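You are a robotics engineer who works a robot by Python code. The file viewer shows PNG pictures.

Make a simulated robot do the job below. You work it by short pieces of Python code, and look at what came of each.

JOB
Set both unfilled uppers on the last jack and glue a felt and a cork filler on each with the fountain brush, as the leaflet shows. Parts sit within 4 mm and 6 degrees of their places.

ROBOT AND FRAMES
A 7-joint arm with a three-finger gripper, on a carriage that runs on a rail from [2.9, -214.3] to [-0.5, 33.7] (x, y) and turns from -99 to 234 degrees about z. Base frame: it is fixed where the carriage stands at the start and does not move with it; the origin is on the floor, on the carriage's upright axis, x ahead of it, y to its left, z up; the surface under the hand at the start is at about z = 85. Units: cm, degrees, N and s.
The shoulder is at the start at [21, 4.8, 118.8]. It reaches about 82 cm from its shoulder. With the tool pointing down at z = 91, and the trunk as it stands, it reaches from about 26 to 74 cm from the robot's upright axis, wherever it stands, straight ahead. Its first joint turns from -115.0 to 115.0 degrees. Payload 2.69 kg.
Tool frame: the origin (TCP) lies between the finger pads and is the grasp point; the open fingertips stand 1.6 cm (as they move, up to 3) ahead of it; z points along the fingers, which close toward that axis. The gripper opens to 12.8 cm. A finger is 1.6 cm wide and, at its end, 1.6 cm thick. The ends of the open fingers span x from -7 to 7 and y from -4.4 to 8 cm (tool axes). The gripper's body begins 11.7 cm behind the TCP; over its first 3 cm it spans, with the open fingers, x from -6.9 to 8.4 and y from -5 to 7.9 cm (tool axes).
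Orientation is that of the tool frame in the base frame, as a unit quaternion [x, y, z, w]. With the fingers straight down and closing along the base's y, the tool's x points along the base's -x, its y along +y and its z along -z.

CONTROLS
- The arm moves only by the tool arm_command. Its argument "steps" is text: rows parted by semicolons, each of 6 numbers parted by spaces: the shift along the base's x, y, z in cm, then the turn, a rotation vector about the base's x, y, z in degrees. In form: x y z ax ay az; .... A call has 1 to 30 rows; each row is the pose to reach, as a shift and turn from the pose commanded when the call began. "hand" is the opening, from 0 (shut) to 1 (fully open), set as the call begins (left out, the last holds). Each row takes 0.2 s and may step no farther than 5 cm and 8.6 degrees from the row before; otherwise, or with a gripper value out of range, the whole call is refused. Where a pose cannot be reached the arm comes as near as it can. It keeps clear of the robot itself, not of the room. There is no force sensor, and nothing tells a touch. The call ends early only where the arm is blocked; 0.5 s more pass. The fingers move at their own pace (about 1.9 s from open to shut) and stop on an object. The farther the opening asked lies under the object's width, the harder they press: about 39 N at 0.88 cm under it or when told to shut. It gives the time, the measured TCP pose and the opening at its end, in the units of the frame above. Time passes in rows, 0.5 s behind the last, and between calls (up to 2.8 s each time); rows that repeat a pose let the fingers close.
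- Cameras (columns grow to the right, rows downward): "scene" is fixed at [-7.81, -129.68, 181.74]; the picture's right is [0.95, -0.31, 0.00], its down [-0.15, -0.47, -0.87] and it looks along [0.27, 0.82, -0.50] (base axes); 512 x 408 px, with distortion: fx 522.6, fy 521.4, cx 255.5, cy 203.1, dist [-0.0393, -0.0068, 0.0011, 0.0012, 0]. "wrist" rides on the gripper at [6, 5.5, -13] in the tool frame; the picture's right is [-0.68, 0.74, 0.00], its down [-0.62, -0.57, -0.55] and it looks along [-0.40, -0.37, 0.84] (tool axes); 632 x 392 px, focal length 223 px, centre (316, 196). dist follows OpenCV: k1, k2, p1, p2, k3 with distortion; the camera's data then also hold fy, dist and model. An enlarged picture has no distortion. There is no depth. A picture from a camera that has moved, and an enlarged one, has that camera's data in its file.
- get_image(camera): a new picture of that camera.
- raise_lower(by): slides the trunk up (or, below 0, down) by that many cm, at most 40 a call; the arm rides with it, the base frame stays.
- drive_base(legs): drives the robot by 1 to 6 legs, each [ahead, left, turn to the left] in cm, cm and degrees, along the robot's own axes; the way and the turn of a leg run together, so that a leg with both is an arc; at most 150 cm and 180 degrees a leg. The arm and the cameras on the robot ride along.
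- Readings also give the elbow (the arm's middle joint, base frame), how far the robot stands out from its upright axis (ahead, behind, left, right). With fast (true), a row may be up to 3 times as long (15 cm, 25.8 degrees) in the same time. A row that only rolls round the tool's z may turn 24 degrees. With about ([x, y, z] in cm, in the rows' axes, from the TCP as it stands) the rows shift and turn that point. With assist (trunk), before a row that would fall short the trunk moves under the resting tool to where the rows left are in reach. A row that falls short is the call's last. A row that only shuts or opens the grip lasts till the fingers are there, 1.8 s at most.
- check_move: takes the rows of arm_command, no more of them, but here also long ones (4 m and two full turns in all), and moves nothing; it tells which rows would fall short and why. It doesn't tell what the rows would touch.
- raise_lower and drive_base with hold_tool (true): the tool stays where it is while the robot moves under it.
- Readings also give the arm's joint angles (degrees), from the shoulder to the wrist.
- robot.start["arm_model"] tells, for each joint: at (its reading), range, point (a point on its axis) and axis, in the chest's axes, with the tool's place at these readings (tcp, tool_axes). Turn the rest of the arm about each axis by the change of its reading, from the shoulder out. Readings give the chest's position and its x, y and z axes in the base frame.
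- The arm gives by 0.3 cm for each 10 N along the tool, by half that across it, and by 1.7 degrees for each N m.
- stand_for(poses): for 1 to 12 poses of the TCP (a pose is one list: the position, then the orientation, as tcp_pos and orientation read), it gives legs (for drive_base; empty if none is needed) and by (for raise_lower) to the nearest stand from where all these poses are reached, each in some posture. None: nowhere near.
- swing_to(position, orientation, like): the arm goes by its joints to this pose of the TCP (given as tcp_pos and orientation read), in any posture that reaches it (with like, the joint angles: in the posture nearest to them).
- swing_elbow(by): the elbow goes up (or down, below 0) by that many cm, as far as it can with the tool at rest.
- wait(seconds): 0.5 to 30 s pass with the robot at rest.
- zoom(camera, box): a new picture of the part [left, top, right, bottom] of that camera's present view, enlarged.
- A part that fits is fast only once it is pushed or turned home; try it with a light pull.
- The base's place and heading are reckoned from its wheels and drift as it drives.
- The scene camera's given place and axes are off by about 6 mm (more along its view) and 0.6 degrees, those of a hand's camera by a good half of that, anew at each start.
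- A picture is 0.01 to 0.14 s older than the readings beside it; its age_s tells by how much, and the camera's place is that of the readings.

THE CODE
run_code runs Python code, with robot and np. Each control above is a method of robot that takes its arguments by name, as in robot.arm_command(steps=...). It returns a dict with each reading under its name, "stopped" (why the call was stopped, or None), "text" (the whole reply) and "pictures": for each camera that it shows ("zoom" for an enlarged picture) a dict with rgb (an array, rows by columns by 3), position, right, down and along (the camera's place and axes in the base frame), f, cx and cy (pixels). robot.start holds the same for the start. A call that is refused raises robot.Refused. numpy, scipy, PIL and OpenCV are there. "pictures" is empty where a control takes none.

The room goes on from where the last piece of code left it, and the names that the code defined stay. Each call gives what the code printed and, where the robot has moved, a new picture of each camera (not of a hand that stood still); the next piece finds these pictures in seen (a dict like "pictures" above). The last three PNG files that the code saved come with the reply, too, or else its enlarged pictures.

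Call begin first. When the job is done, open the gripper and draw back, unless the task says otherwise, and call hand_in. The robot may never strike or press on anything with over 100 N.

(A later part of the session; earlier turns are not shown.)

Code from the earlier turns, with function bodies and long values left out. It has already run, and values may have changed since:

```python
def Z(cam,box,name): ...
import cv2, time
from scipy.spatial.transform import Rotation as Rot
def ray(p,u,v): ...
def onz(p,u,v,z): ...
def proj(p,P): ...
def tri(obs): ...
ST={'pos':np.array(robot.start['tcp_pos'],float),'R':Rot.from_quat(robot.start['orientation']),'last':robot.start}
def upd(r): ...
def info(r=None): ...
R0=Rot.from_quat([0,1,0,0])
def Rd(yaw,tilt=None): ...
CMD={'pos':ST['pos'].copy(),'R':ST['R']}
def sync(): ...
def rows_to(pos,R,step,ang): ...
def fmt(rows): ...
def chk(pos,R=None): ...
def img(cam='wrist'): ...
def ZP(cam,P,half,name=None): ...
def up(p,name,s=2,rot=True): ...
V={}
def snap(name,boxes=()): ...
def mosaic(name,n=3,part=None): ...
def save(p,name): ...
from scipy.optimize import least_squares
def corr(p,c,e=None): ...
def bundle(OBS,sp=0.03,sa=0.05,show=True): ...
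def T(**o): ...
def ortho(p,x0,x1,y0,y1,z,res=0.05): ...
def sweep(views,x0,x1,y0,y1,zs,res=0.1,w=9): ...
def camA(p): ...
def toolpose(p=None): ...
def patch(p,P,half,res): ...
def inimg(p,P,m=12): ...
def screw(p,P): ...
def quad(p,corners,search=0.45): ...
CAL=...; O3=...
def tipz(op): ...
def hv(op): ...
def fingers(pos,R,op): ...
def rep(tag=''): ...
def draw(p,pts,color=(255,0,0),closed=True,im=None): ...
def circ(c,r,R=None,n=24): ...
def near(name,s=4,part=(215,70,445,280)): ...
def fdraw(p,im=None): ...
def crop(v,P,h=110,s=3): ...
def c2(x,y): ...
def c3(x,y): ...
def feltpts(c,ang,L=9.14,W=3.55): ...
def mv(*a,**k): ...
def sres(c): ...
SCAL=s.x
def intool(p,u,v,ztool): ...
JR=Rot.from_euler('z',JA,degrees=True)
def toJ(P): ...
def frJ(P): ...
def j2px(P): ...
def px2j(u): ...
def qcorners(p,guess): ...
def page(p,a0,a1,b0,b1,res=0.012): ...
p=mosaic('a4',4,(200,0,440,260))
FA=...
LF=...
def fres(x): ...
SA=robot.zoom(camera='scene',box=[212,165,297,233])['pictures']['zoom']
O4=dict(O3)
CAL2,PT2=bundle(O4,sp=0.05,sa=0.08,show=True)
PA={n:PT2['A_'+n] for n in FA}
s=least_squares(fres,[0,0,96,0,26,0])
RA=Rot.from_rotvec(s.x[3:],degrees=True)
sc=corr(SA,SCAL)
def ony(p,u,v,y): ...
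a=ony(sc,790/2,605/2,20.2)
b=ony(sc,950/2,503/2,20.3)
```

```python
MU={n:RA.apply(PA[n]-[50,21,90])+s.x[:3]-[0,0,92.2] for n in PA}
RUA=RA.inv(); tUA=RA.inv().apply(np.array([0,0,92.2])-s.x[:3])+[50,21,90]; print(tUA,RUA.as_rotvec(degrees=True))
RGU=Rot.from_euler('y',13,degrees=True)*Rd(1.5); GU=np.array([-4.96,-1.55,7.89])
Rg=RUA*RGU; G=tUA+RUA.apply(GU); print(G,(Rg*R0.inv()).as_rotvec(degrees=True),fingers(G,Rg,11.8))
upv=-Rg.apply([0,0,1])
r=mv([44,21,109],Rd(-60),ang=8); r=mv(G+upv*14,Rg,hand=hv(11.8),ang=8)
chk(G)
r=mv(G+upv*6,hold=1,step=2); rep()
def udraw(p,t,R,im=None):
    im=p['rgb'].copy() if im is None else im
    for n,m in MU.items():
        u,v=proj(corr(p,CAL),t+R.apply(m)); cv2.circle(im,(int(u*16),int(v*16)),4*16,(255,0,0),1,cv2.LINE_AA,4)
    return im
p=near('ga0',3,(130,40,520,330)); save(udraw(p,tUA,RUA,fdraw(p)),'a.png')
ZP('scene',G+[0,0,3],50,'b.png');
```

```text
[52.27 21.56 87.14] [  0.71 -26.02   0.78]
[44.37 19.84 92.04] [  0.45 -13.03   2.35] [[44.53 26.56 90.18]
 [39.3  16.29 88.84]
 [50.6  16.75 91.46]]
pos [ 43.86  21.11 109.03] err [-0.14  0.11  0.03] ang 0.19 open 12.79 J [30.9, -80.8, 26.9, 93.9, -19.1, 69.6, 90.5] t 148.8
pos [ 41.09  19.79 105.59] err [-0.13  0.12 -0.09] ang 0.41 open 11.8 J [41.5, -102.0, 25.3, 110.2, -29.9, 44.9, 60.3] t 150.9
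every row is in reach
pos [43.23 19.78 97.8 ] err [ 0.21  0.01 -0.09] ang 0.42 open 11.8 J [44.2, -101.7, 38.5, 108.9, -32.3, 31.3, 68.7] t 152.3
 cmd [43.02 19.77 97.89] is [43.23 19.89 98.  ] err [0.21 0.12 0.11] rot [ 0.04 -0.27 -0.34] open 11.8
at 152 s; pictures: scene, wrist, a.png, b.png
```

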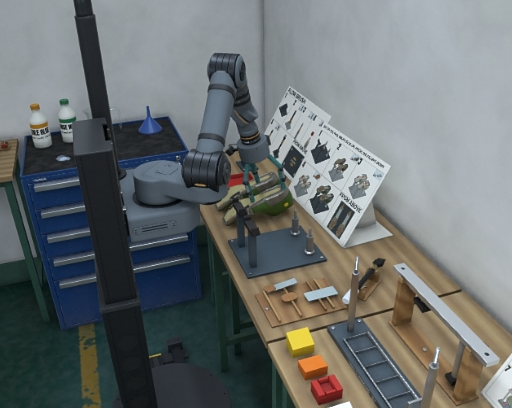

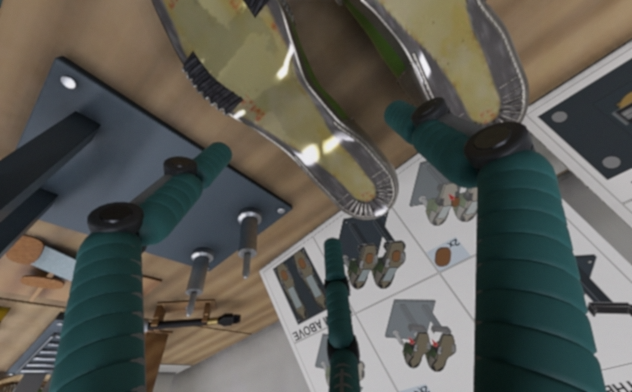

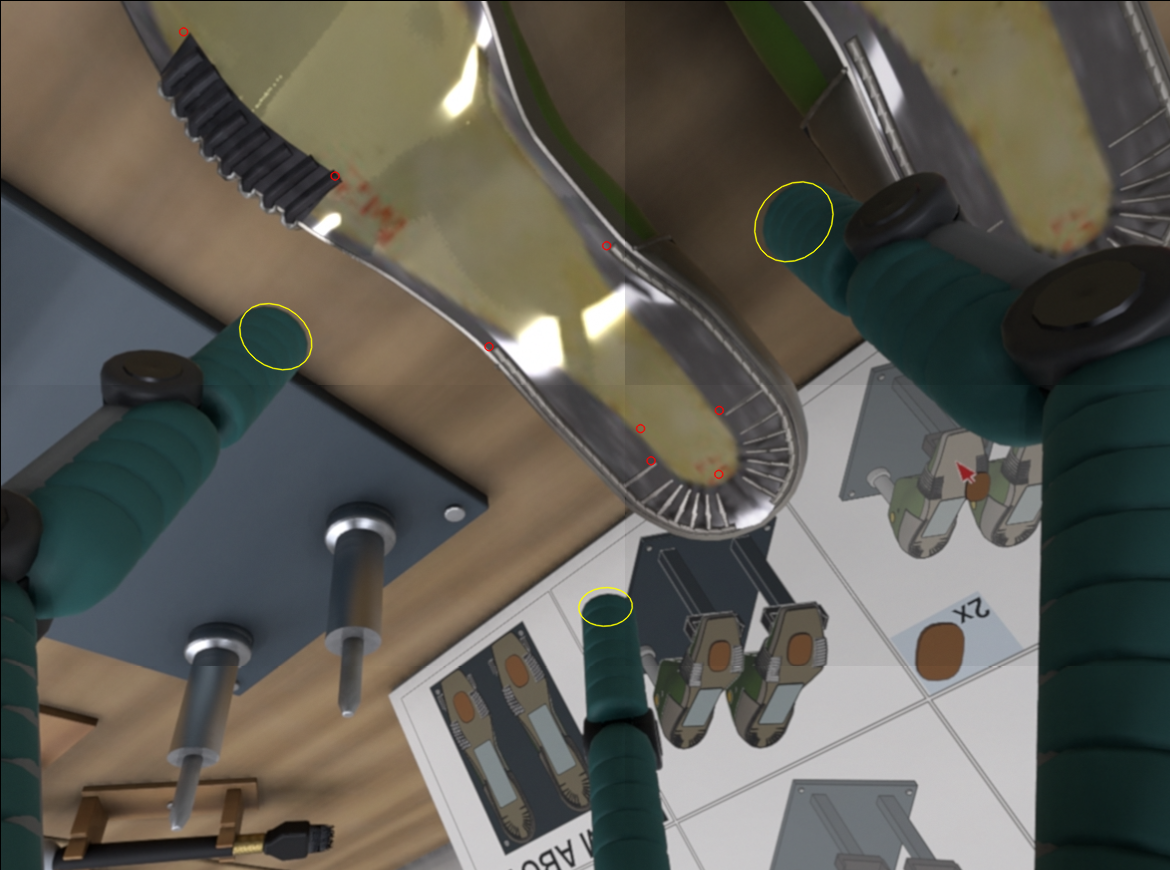

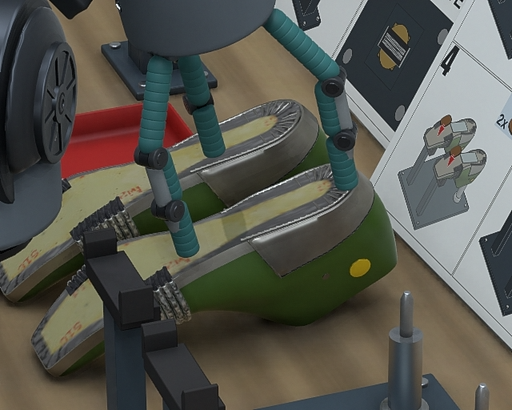

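```python
r=mv(G+upv*3+[0,-0.05,0],step=1,quiet=True); rep()
r=mv(G+[0,-0.05,0],step=1,hold=1); rep()
p=near('ga1',3,(130,0,520,330)); save(udraw(p,tUA,RUA,fdraw(p)),'a.png')
ZP('scene',G+[0,0,0],50,'b.png');
```

```text
cmd [43.7  19.75 94.97] is [43.89 19.78 95.06] err [0.19 0.02 0.1 ] rot [ 0.02 -0.09 -0.39] open 11.8
pos [44.32 19.69 92.14] err [-0.05 -0.1   0.1 ] ang 0.43 open 11.8 J [46.9, -102.4, 49.3, 104.4, -36.8, 24.3, 75.7] t 154.5
 cmd [44.37 19.79 92.04] is [44.47 19.84 92.03] err [ 0.09  0.04 -0.01] rot [ 0.1  -0.18 -0.49] open 11.8
at 155 s; pictures: scene, wrist, a.png, b.png
```

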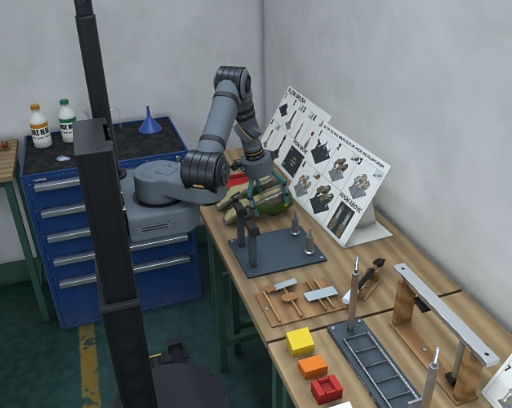

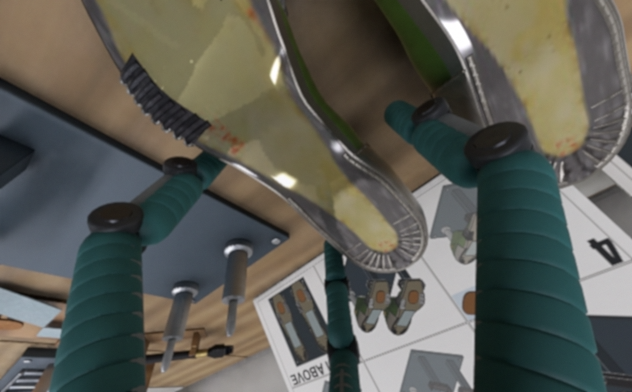

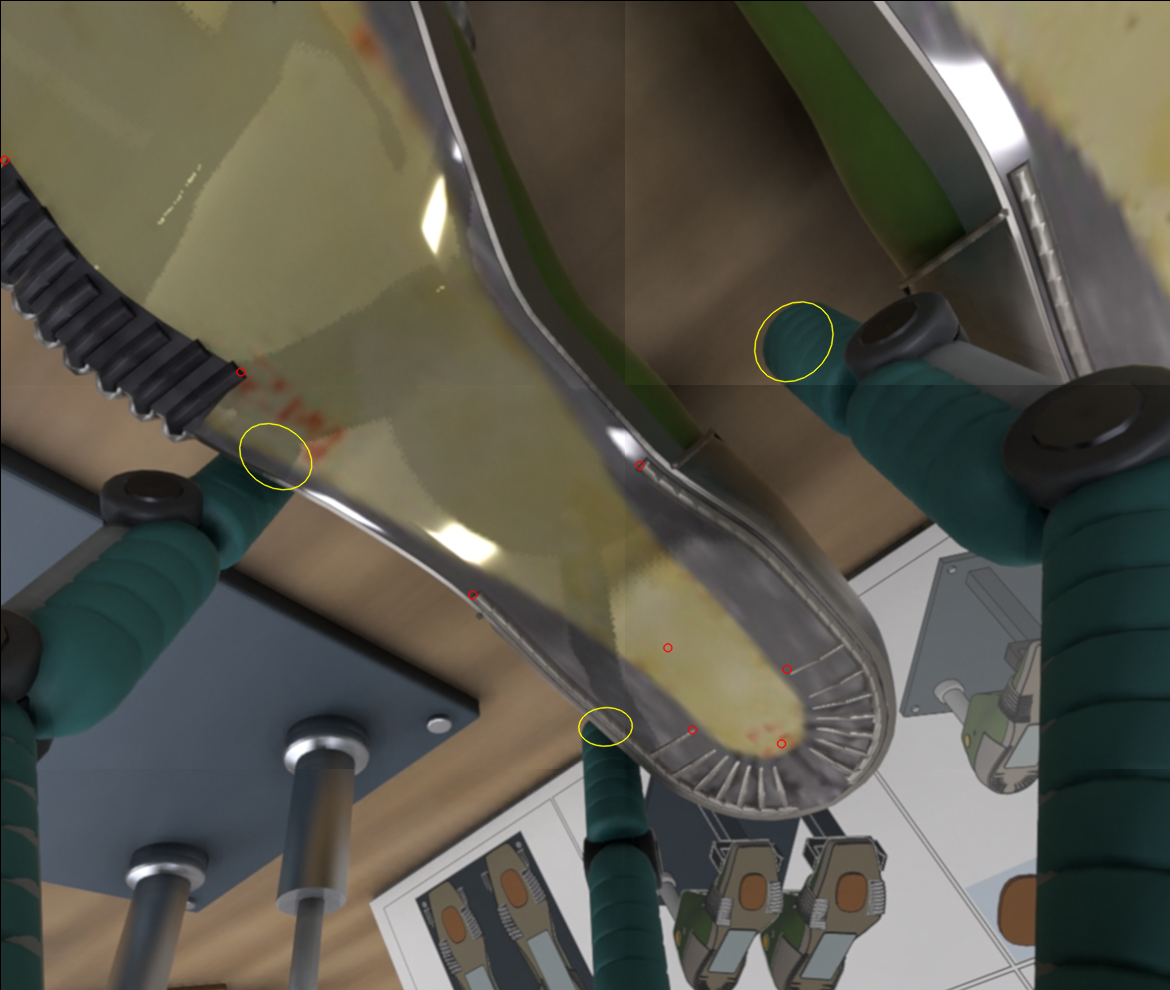

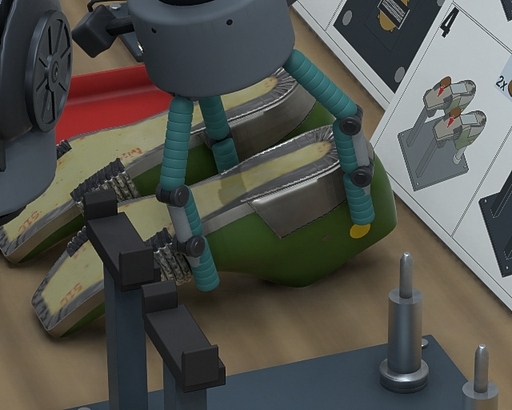

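```python
r=mv(hand=hv(9.8),hold=2,quiet=True); rep()
r=mv(hand=hv(7.8),hold=3,quiet=True); rep()
p=near('ga2',3,(110,0,500,330)); save(udraw(p,tUA,RUA,fdraw(p)),'a.png')
r=mv(G+[0,0,3],step=0.7,hold=1,quiet=True); rep()
p=near('ga3',3,(110,0,500,330)); save(p,'b.png')
ZP('scene',G+[0,0,2],50,'c.png');
```

```text
cmd [44.37 19.79 92.04] is [44.27 19.94 92.11] err [-0.1   0.15  0.07] rot [ 0.04 -0.23  0.11] open 9.82
 cmd [44.37 19.79 92.04] is [44.37 19.93 92.06] err [-0.01  0.14  0.02] rot [ 0.16 -0.34 -0.28] open 8.44
 cmd [44.37 19.84 95.04] is [44.43 20.1  95.04] err [ 0.05  0.26 -0.  ] rot [ 0.01 -0.26 -0.26] open 8.44
at 159 s; pictures: scene, wrist, a.png, b.png, c.png
```

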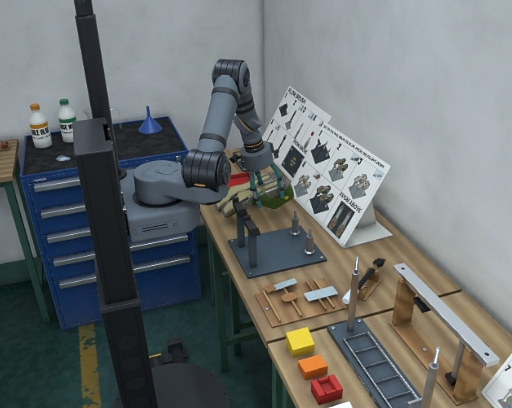

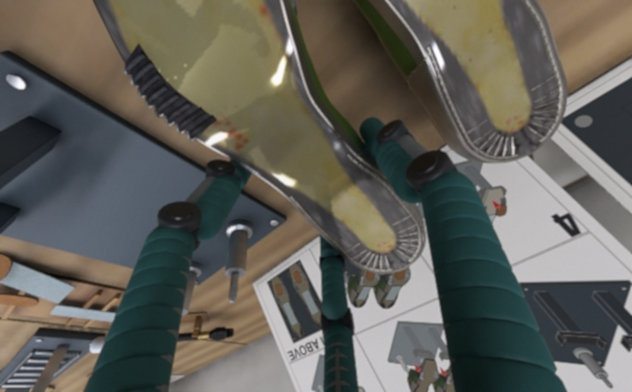

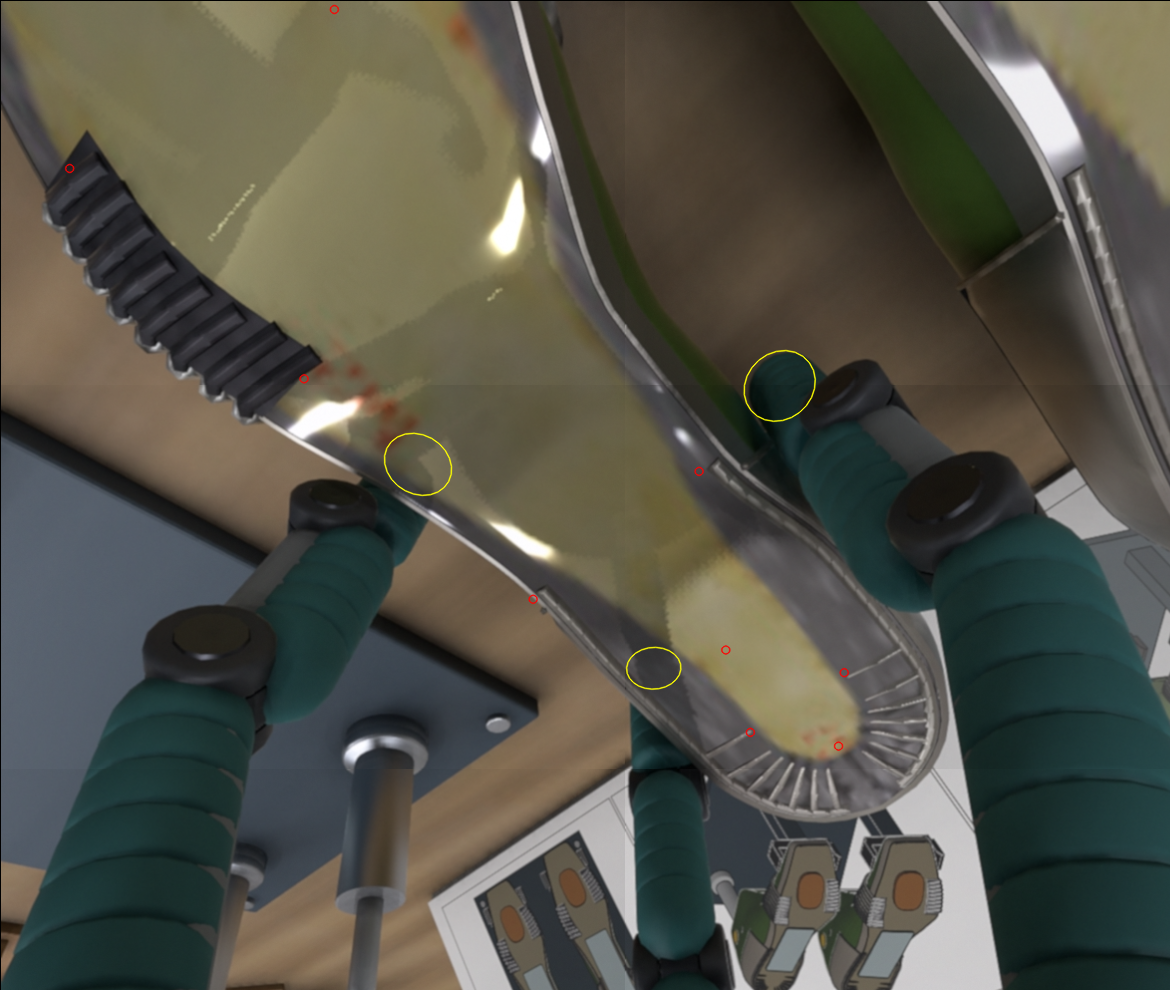

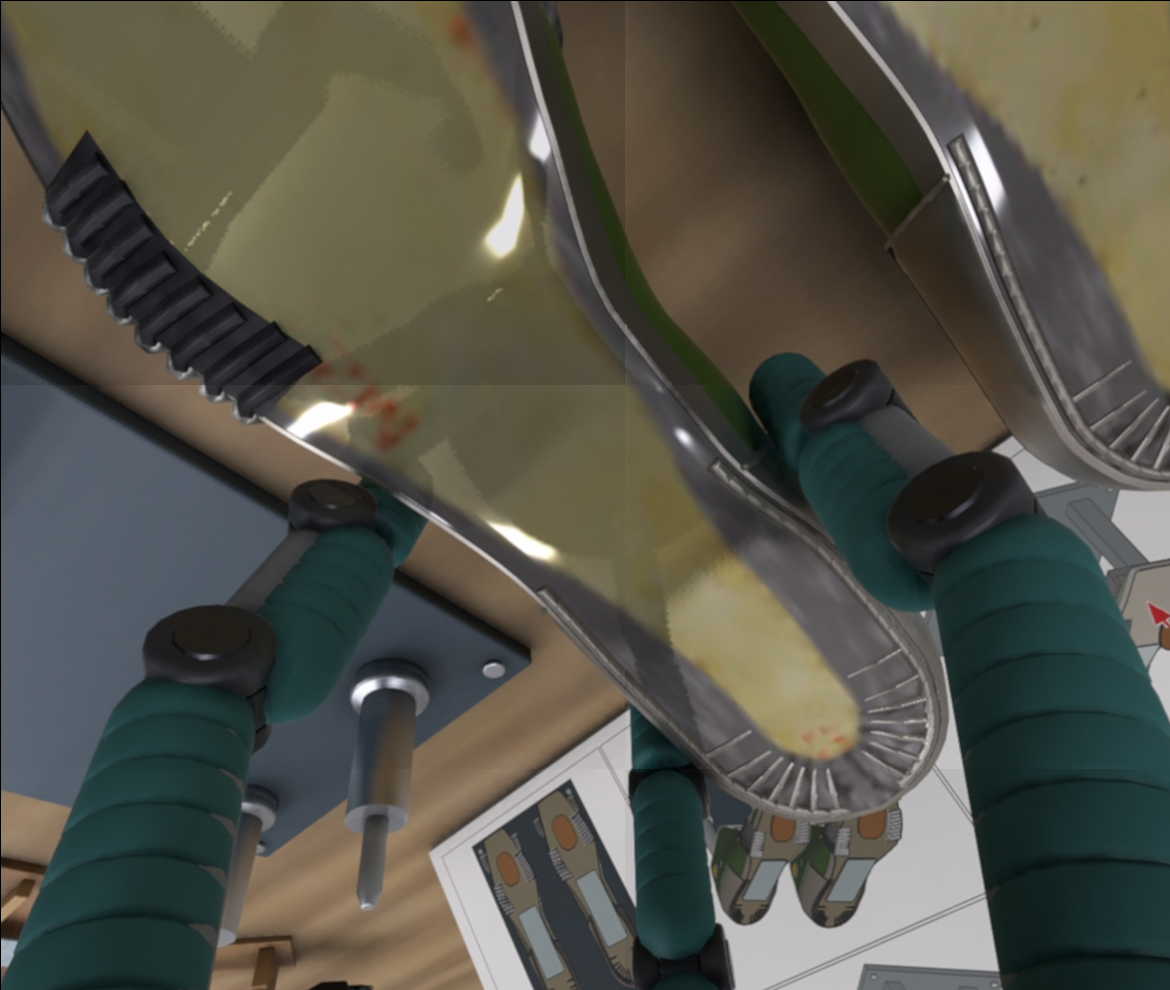

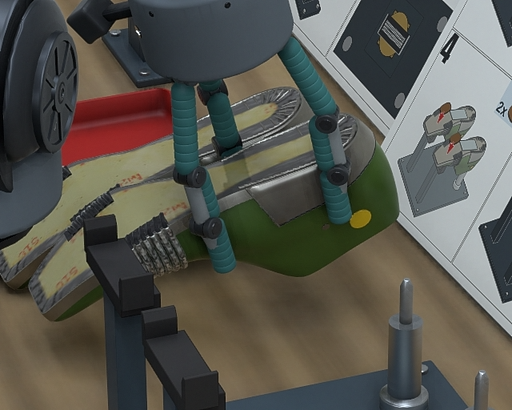

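```python
r=mv(hand=hv(7.45),hold=2,quiet=True)
r=upd(robot.raise_lower(by=14)); print(r['text']); CMD['pos']=CMD['pos']+[0,0,14]; rep()
Rlev=RGU
r=mv([50,17,116],Rlev,step=2,ang=4)
Rshow=Rot.from_euler('x',-65,degrees=True)*Rlev
chk([50,-5,118],Rlev)
r=mv([50,-8,118],Rlev,step=2.5)
chk([50,-14,122],Rshow)
```

```text
time_s: 161.5
tcp_pos: [44.31, 19.95, 108.99]
orientation: [-0.018, 0.993, 0.002, 0.113]
opening: 8.44
joint angles: [44.0, -99.9, 43.0, 106.6, -32.8, 28.6, 69.2]
elbow: [29.55, 7.38, 154.83]
trunk travel left (down, up): [-97.9, 1.1]
robot x, y, heading: [0.02, -0.18, 0.0]
stands out: [50.3, 21.8, 54.9, 235.4]
chest position: [0.07, -0.01, 136.08]
chest axes: [[1.0, 0.0, -0.0005], [0.0, 1.0, -0.0003], [0.0005, 0.0003, 1.0]]
 cmd [ 44.37  19.84 109.04] is [ 44.3   19.99 109.08] err [-0.08  0.15  0.03] rot [-0.13  0.11 -0.32] open 8.44
pos [ 50.03  17.39 115.76] err [ 0.03  0.39 -0.24] ang 0.17 open 8.44 J [23.6, -56.9, 43.3, 84.2, -13.3, 75.0, 6.9] t 163.4
every row is in reach
pos [ 49.97  -8.03 118.  ] err [-0.03 -0.03  0.  ] ang 0.20 open 8.44 J [43.7, -48.0, 34.2, 96.4, -19.6, 73.5, -18.0] t 166.8
every row is in reach
at 167 s; pictures: scene, wrist
```

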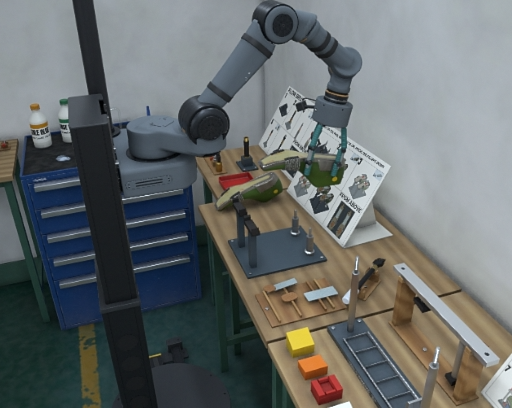

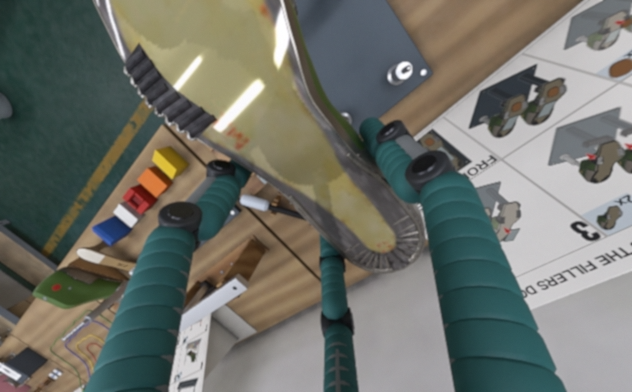

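```python
HS=[]
def shot(P,half=42):
    q=dict(ZP('scene',P,half)); t,Rt=toolpose(); q['t']=t;q['Rt']=Rt; HS.append(q); return q
r=mv([50,-12,120],Rot.from_euler('x',-27,degrees=True)*Rlev,ang=4,hold=2); q1=shot(CMD['pos']+[1,-2,-3])
r=mv([50,-14,122],Rshow,ang=4,hold=2); q2=shot(CMD['pos']+[1,-5,-2])
up(q1,'a.png',2,False); up(q2,'b.png',2,False)
```

```text
pos [ 49.99 -12.05 119.96] err [-0.01 -0.05 -0.04] ang 0.25 open 8.44 J [35.6, -49.9, 34.5, 98.5, -47.1, 81.9, 5.1] t 168.6
pos [ 49.93 -13.85 121.96] err [-0.07  0.15 -0.04] ang 0.14 open 8.44 J [25.6, -51.5, 51.3, 96.3, -78.1, 106.9, 24.3] t 171.4
at 171 s; pictures: scene, wrist, a.png, b.png
```

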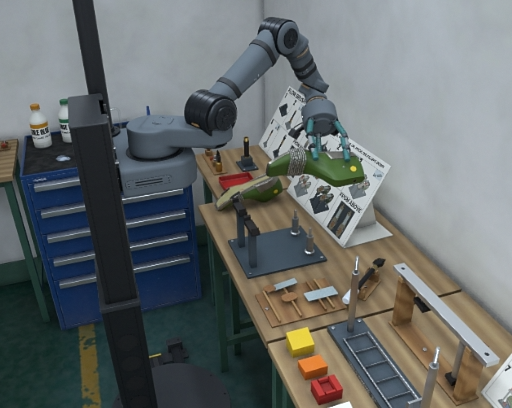

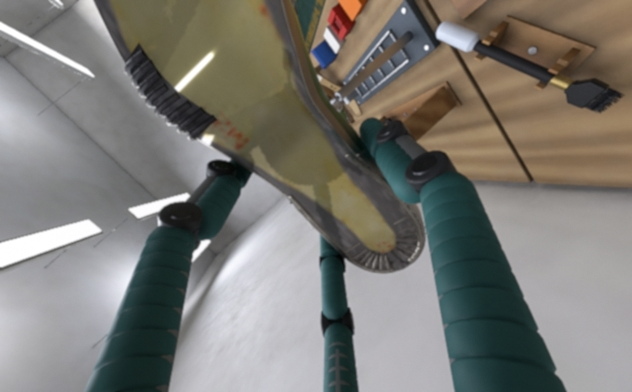

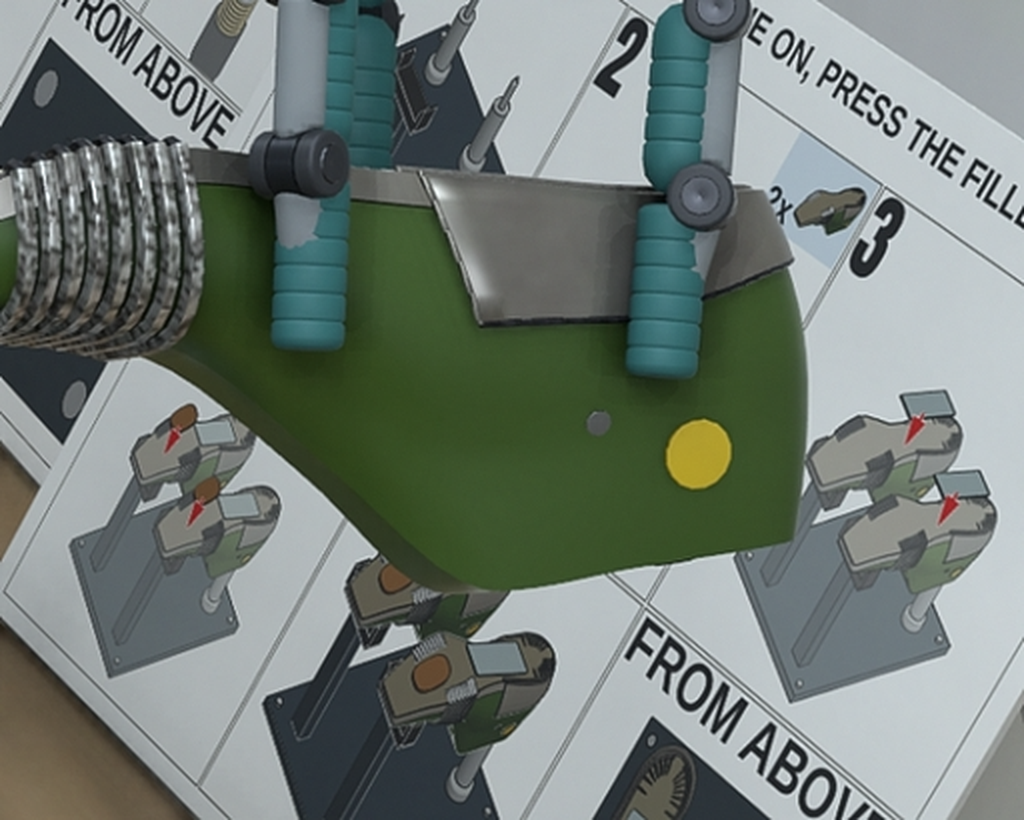

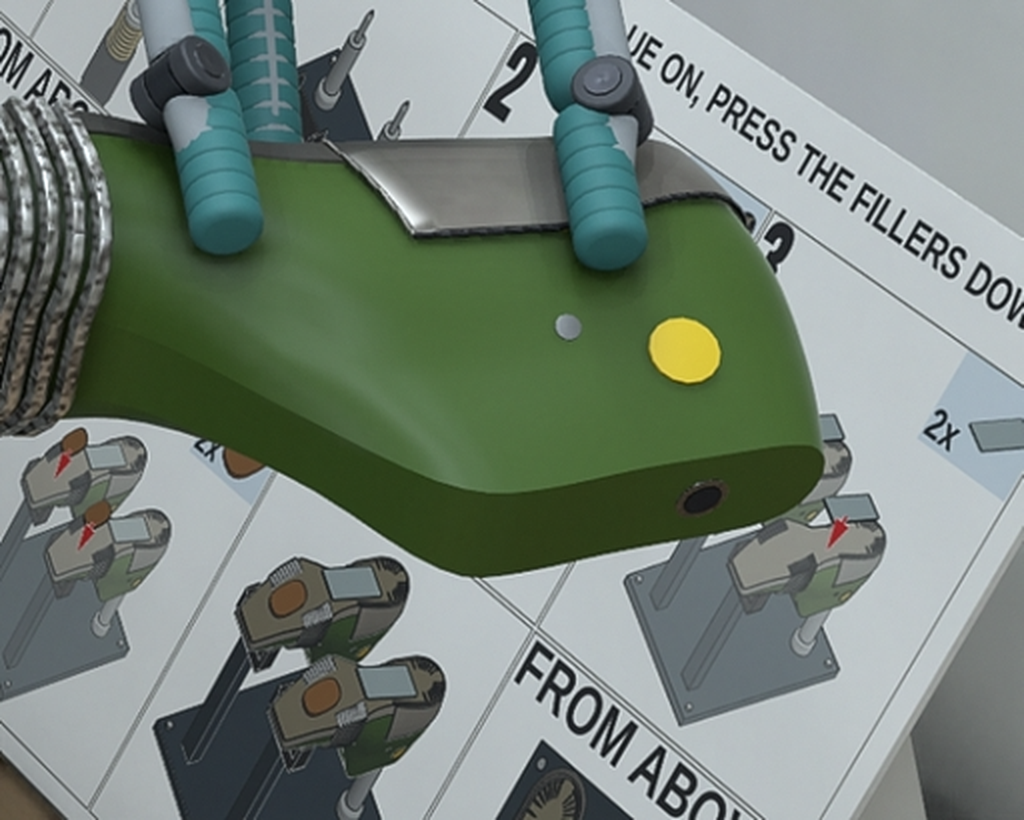

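```python
r=mv([50,-16,124],Rot.from_euler('x',-90,degrees=True)*Rlev,ang=4,hold=2); q3=shot(CMD['pos']+[1,-5,0])
r=mv([50,-13,121],Rot.from_euler('x',-45,degrees=True)*Rlev,ang=4,hold=2); q4=shot(CMD['pos']+[1,-4,-3])
up(q3,'a.png',2,False); up(q4,'b.png',2,False)
r=mv([48,-8,116],Rlev,ang=4,hold=2)
p=near('ga4',3,(110,0,500,330)); save(p,'c.png')
```

```text
pos [ 49.91 -15.9  123.98] err [-0.09  0.1  -0.02] ang 0.39 open 8.44 J [17.8, -42.5, 65.8, 94.5, -99.5, 127.7, 26.9] t 173.3
pos [ 49.93 -12.99 121.07] err [-0.07  0.01  0.07] ang 0.30 open 8.44 J [30.2, -51.5, 40.6, 98.6, -62.7, 92.1, 17.0] t 176.4
pos [ 47.99  -7.81 116.05] err [-0.01  0.19  0.05] ang 0.21 open 8.44 J [48.2, -54.1, 35.0, 101.3, -16.8, 66.4, -14.4] t 179.3
at 179 s; pictures: scene, wrist, a.png, b.png, c.png
```

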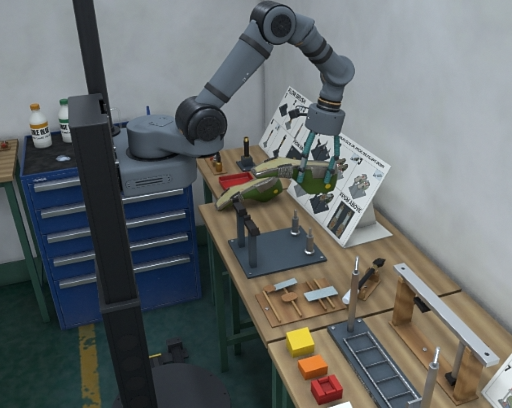

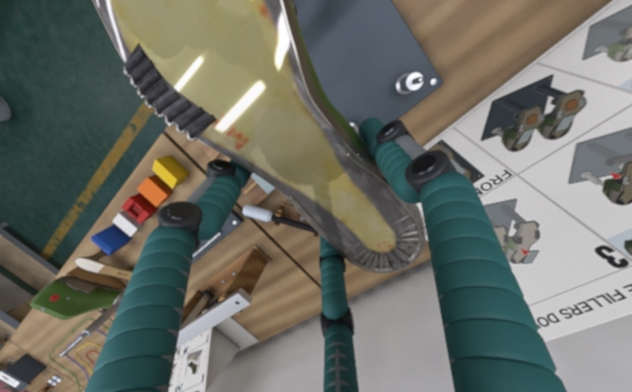

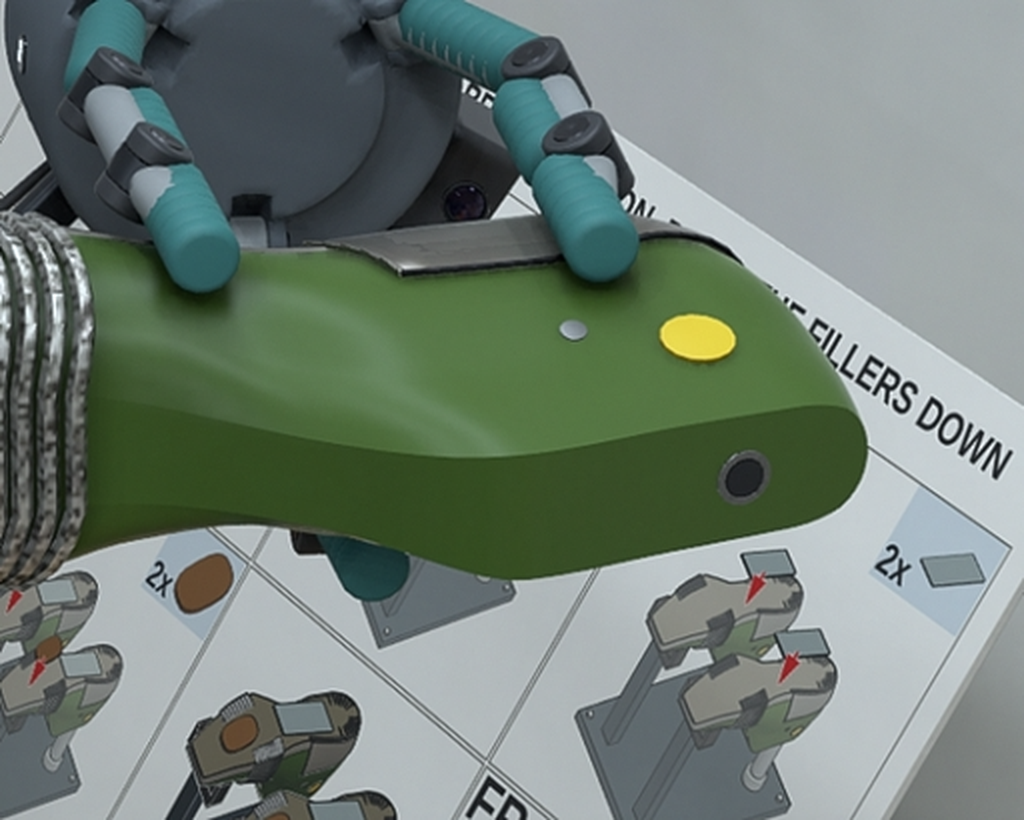

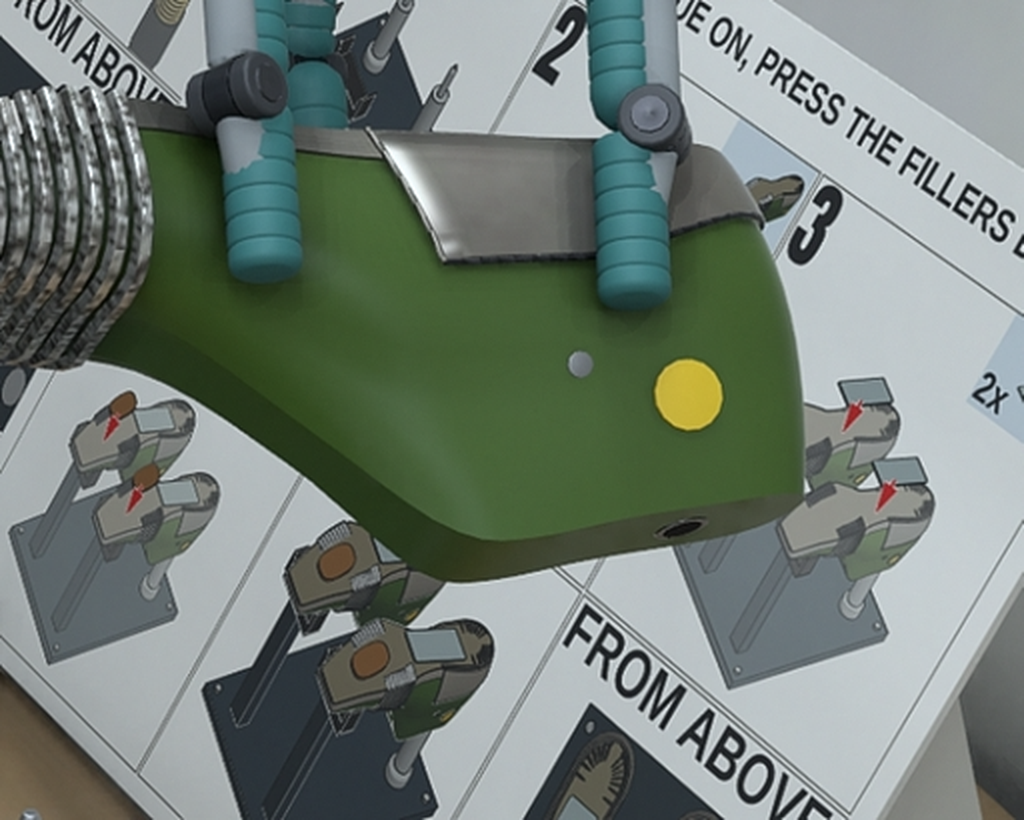

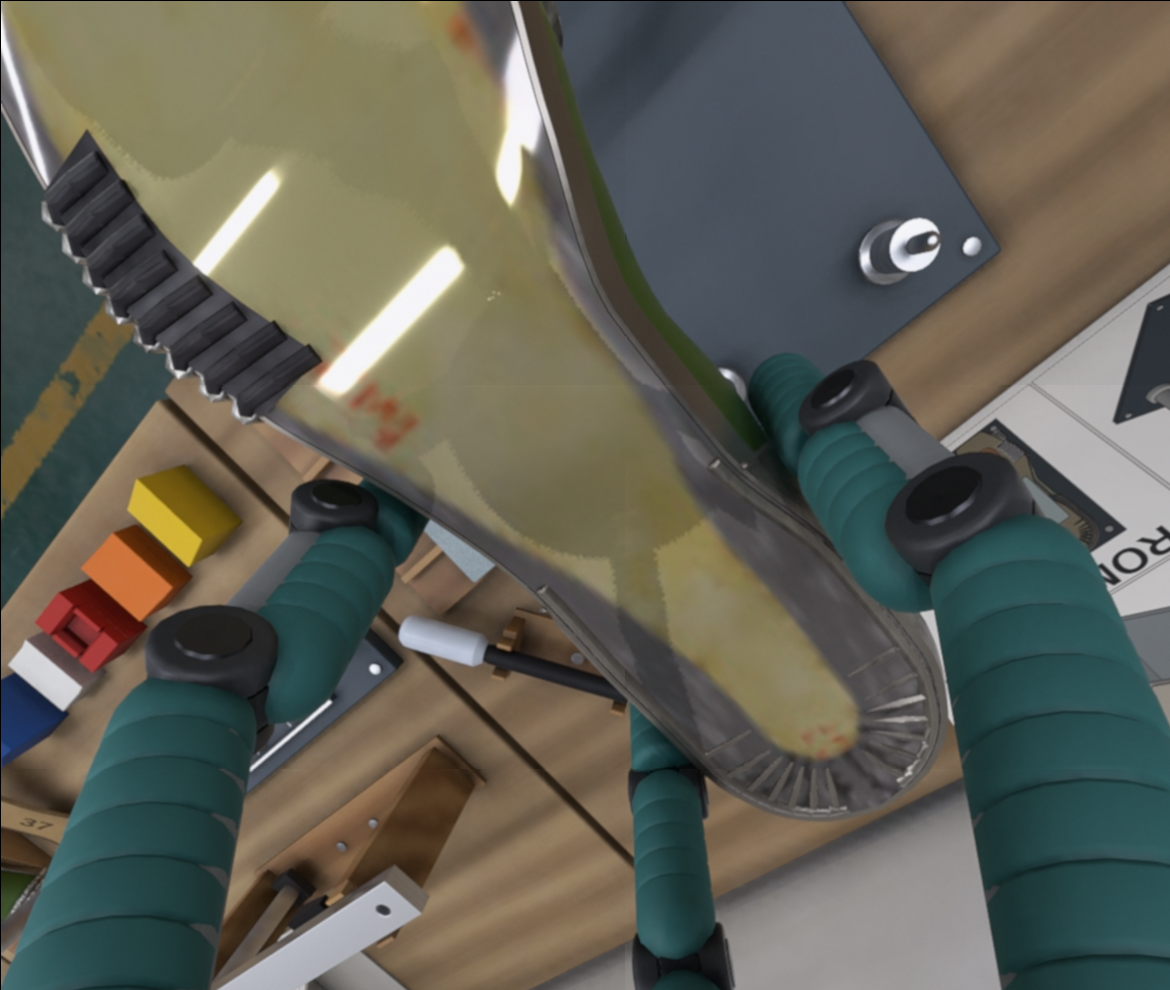

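```python
def pnp(p,obs,x0):
    pc=corr(p,CAL)
    def f(x):
        R=Rot.from_rotvec(x[3:],degrees=True)*x0[1]
        return np.r_[np.concatenate([(proj(pc,p['t']+p['Rt'].apply(x0[0]+x[:3]+R.apply(MU[n])))-uv)/(4 if n=='heel' else 2.5) for n,uv in obs.items()]),x[:3]/1.0,x[3:]/4]
    s=least_squares(f,np.zeros(6)); print('pnp res',s.fun[:-6],'sd',np.sqrt(np.diag(np.linalg.inv(s.jac.T@s.jac))))
    return x0[0]+s.x[:3],Rot.from_rotvec(s.x[3:],degrees=True)*x0[1]
nom=(RGU.inv().apply(-GU),RGU.inv()); print('nominal hole in tool',nom[0])
tU,RU=pnp(V['ga3'],dict(rt=(87,130),rh=(322,362),sr=(541,592),sl=(714,463),cr=(751,731),cl=(848,677),heel=(843,752)),nom)
print('wrist: hole',tU,'rot vs nominal (U axes)',(RGU*RU).as_rotvec(degrees=True),'dot',tU+RU.apply(MU['dot']))
QO=[(q1,dict(dot=(699,454),riv=(598,423),C=(308,348),B=(662,376))),(q2,dict(hole=(703,497),dot=(685,350),riv=(568,326),C=(226,231),B=(611,247))),
    (q3,dict(hole=(744,477),dot=(698,337),riv=(573,329),C=(203,264),B=(604,253))),(q4,dict(hole=(682,528),dot=(688,395),riv=(580,364),C=(265,270),B=(634,297)))]
ft=fingers(np.zeros(3),Rot.identity(),8.44); KN=dict(C=ft[1],B=ft[2])
def sp(q,P,off=np.zeros(2)): return proj(corr(q,SCAL),q['t']+q['Rt'].apply(P))*2+.5+off
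def f(x):
    P=dict(KN,hole=x[:3],dot=x[3:6],riv=x[6:9]);g=x[9:11];o=x[11:].reshape(-1,2)
    return np.r_[np.concatenate([(sp(q,P[n],g+o[i])-uv)/(2.5 if n in KN else 1) for i,(q,ob) in enumerate(QO) for n,uv in ob.items()]),o.ravel()/3]
s=least_squares(f,np.r_[tU,tU,tU,np.zeros(10)]); print(s.x,'\nres',s.fun,'\nsd',np.sqrt(np.diag(np.linalg.inv(s.jac.T@s.jac)))[:9])
SX=s.x
```

```text
nominal hole in tool [-6.65  1.38  6.57]
pnp res [-0.01  0.87 -0.66 -1.76  0.14 -0.24  0.63  1.51  0.45  0.76  0.16 -0.8  -1.03 -0.74] sd [0.04 0.23 0.07 1.45 0.37 0.24]
wrist: hole [-6.68  1.19  6.58] rot vs nominal (U axes) [-1.01  0.15 -1.74] dot [-6.16 -1.1   3.92]
[-6.62  0.98  6.68 -6.02 -1.15  4.32 -3.48 -1.17  3.78  0.06 -0.44  3.65 -4.42  0.54 -4.43 -3.17 10.39 -1.02 -1.54] 
res [-0.32  0.35  0.32  0.14 -1.58  0.28  0.57 -0.29 -0.54  0.48  0.07 -0.23  0.05 -0.29 -0.79  0.86  1.71  0.48  0.53 -0.34 -0.17  0.29 -0.06  0.22
 -0.96 -1.52  1.08 -1.8  -0.03 -0.29  0.44 -0.32 -0.29  0.04 -1.31  1.06  1.31  0.81  1.22 -1.47  0.18 -1.48 -1.06  3.46 -0.34 -0.51] 
sd [0.03 0.05 0.04 0.03 0.04 0.03 0.03 0.04 0.03]
at 179 s; pictures: none, as the robot has not moved
```

```python
def pnp2(p,obs,x0,hole):
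    pc=corr(p,CAL)
    def f(x):
        R=Rot.from_rotvec(x[3:],degrees=True)*x0[1]
        return np.r_[np.concatenate([(proj(pc,p['t']+p['Rt'].apply(x0[0]+x[:3]+R.apply(MU[n])))-uv)/(5 if n=='heel' else 3) for n,uv in obs.items()]),(x0[0]+x[:3]-hole)/0.07,x[3:]/4]
    s=least_squares(f,np.zeros(6)); print('res',s.fun)
    return x0[0]+s.x[:3],Rot.from_rotvec(s.x[3:],degrees=True)*x0[1]
obsA=dict(rt=(87,130),rh=(322,362),sr=(541,592),sl=(714,463),cr=(751,731),cl=(848,677),heel=(843,752))
tU,RU=pnp2(V['ga3'],obsA,nom,SX[:3]); print(tU,(RGU*RU).as_rotvec(degrees=True))
# cone edge direction in the edge-on picture
for d in (-1,0,1):
    Rr=RU*Rot.from_euler('y',d,degrees=True);a=sp(q1,tU+Rr.apply([-4,-1.3,0]));b=sp(q1,tU+Rr.apply([2,-1.2,0]));print(d,a,b,np.degrees(np.arctan2(*(b-a)[::-1])))
print('seen',np.degrees(np.arctan2(546-583,760-530)))
PINR=np.array([49.14,-6.41,92.2]);PINL=np.array([48.97,5.25,92.2])
def pose_for(hole,Ru=JR):
    Rt=Ru*RU.inv(); return np.array(hole)-Rt.apply(tU),Rt
def goto(pos,R,pt=np.zeros(3),n=3,tol=0.07,step=1.0,ang=3,zfix=True):
    """move, then trim the command until the measured pose (of the tool point pt) agrees"""
    global OFF
    r=mv(pos+OFF,R,step=step,ang=ang,hold=1,quiet=True)
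    for i in range(n):
        t,Rt=toolpose(); e=(t+Rt.apply(pt))-(pos+R.apply(pt))
        if not zfix: e[2]=0
        if np.abs(e).max()<tol: break
        OFF=OFF-0.7*e; r=mv(pos+OFF,R,hold=1,quiet=True)
    t,Rt=toolpose(); print('at',t+Rt.apply(pt),'want',pos+R.apply(pt),'rot',(Rt*R.inv()).as_rotvec(degrees=True),'OFF',OFF,'J',r['joint angles']); return t,Rt
OFF=np.zeros(3)
P,Rt=pose_for(PINR+[0,0,9]); r=mv(P,Rt,step=1.5,ang=3)
P,Rt=pose_for(PINR+[0,0,4.4]); chk(pose_for(PINR)[0],Rt); goto(P,Rt,tU)
q=shot(PINR+[-3,0,5],42); up(q,'a.png',2,False)
q=shot(PINR+[-17,0,9],42); up(q,'b.png',2,False)
```

```text
res [-0.32  0.66 -0.14 -1.32  0.3   0.05  0.66  1.16  0.15  0.53 -0.42 -1.1  -1.15 -0.81 -0.49  0.2  -0.44  0.43  0.12  0.54]
[-6.65  1.    6.65] [-2.16  0.43 -1.7 ]
-1 [531.59 593.98] [771.97 546.78] -11.108032404170292
0 [531.07 590.93] [772.22 548.29] -10.025774580737716
1 [530.6  587.87] [772.45 549.81] -8.942901460515884
seen -9.138849119692678
pos [ 44.12  -8.14 109.06] err [-0.07 -0.05 -0.02] ang 0.27 open 8.44 J [53.9, -60.4, 41.1, 111.8, -7.7, 46.0, -13.2] t 181.4
every row is in reach
at [49.15 -6.48 96.68] want [49.14 -6.41 96.6 ] rot [-0.2   0.06 -0.09] OFF [ 0.08 -0.19 -0.03] J [54.2, -60.6, 48.9, 110.8, -4.8, 38.0, -12.0]
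at 185 s; pictures: scene, wrist, a.png, b.png
```

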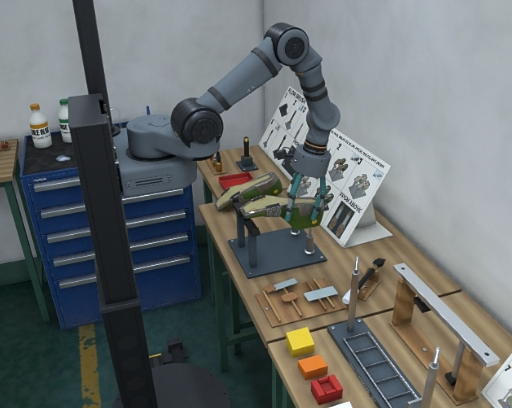

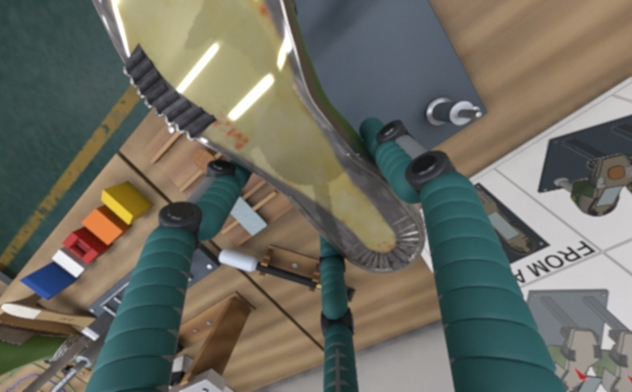

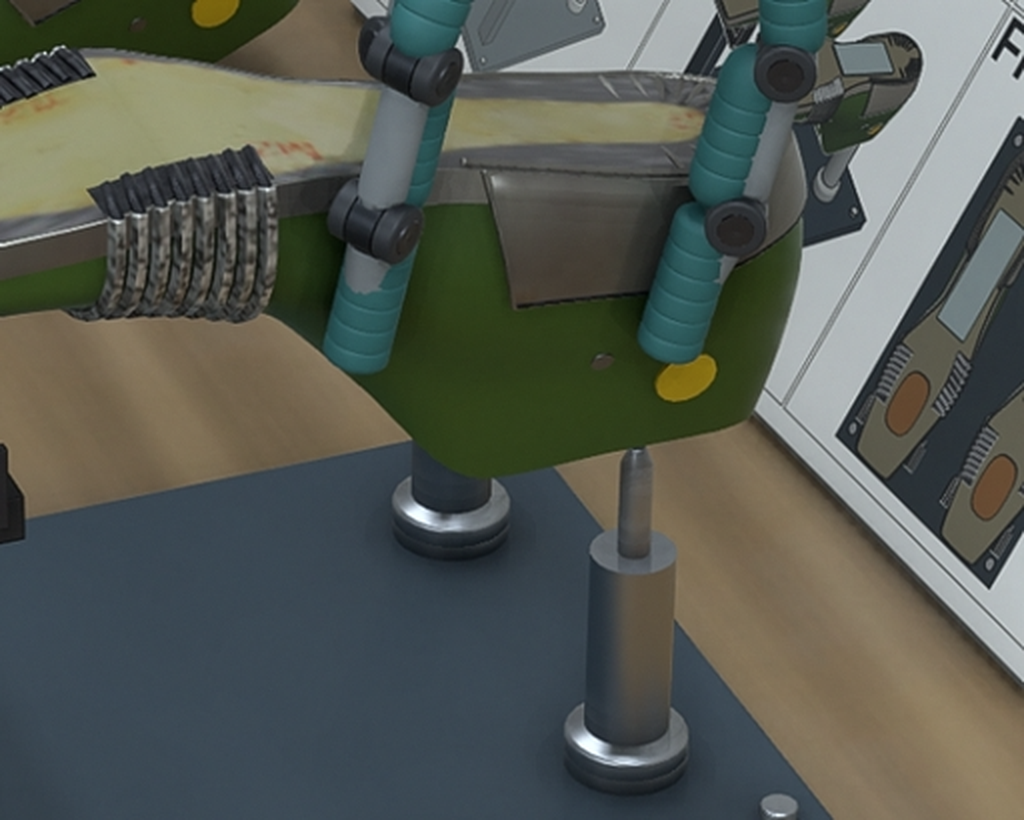

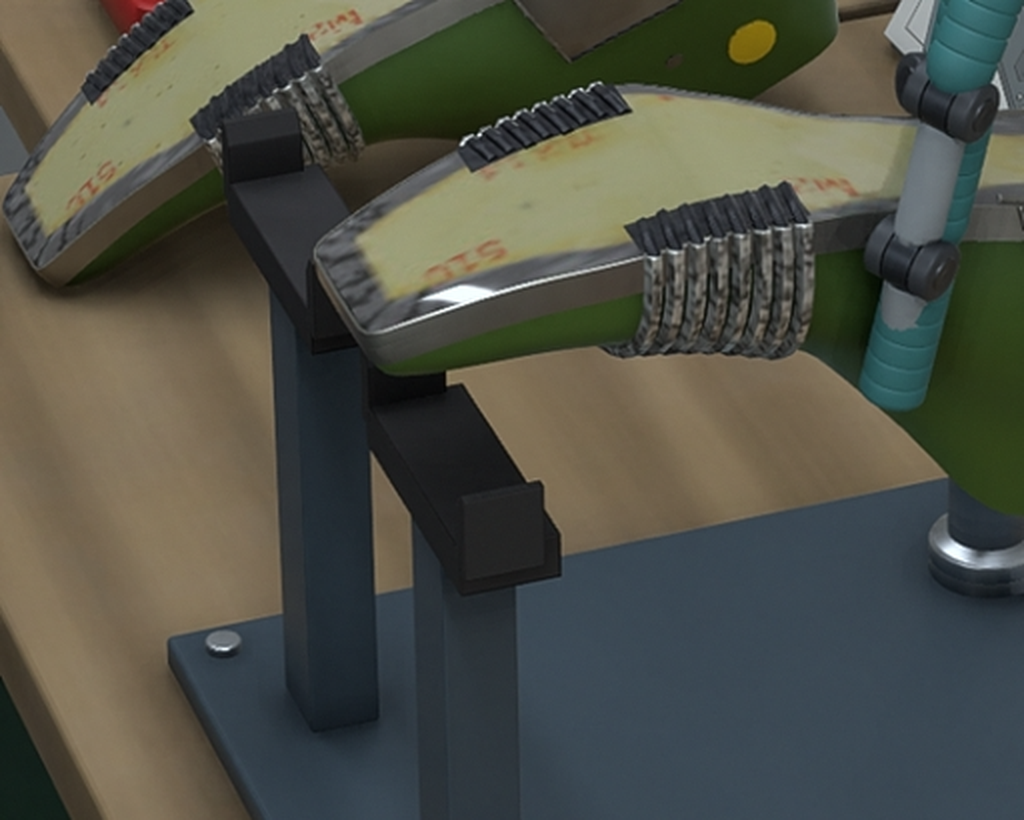

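```python
q=HS[-2]; print('dot',sp(q,SX[3:6]),'(686,378) riv',sp(q,SX[6:9]),'(602,361) tip',proj(corr(q,SCAL),PINR+[0,0,3.3])*2+.5,'(637,453) sh',proj(corr(q,SCAL),PINR)*2+.5,'(633,552)')
RU=RU*Rot.from_euler('y',0.4,degrees=True)
def lower(pin,hs,lim=0.35):
    for h in hs:
        P,Rt=pose_for(pin+[0,0,h]); mv(P+OFF,Rt,step=0.25,quiet=True)
        t,R=toolpose(); e=t+R.apply(tU)-(pin+[0,0,h]); print('h %.2f'%h,'hole err',e,'rot',(R*Rt.inv()).as_rotvec(degrees=True),ST['last']['opening'])
        if e[2]>lim: print('lag'); return False
    return True
P,Rt=pose_for(PINR+[0,0,3.7]); goto(P,Rt,tU)
ok=lower(PINR,[3.4,3.1,2.8,2.5,2.1])
q=shot(PINR+[-3,0,5],42); up(q,'a.png',2,False)
```

```text
dot [683.58 377.87] (686,378) riv [599.54 362.49] (602,361) tip [638.76 451.  ] (637,453) sh [634.38 561.08] (633,552)
at [49.2  -6.42 95.87] want [49.14 -6.41 95.9 ] rot [-0.03  0.05 -0.11] OFF [ 0.08 -0.19 -0.03] J [54.5, -60.8, 50.2, 110.8, -3.8, 36.2, -12.2]
h 3.40 hole err [ 0.   -0.1  -0.06] rot [ 0.02  0.08 -0.2 ] 8.44
h 3.10 hole err [0.06 0.06 0.01] rot [-0.06  0.14 -0.18] 8.44
h 2.80 hole err [ 0.11 -0.02  0.13] rot [ 0.14  0.02 -0.02] 8.44
h 2.50 hole err [ 0.09  0.07 -0.03] rot [-0.07  0.2  -0.09] 8.44
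h 2.10 hole err [-0.05  0.05 -0.04] rot [ 0.    0.14 -0.03] 8.44
at 189 s; pictures: scene, wrist, a.png
```

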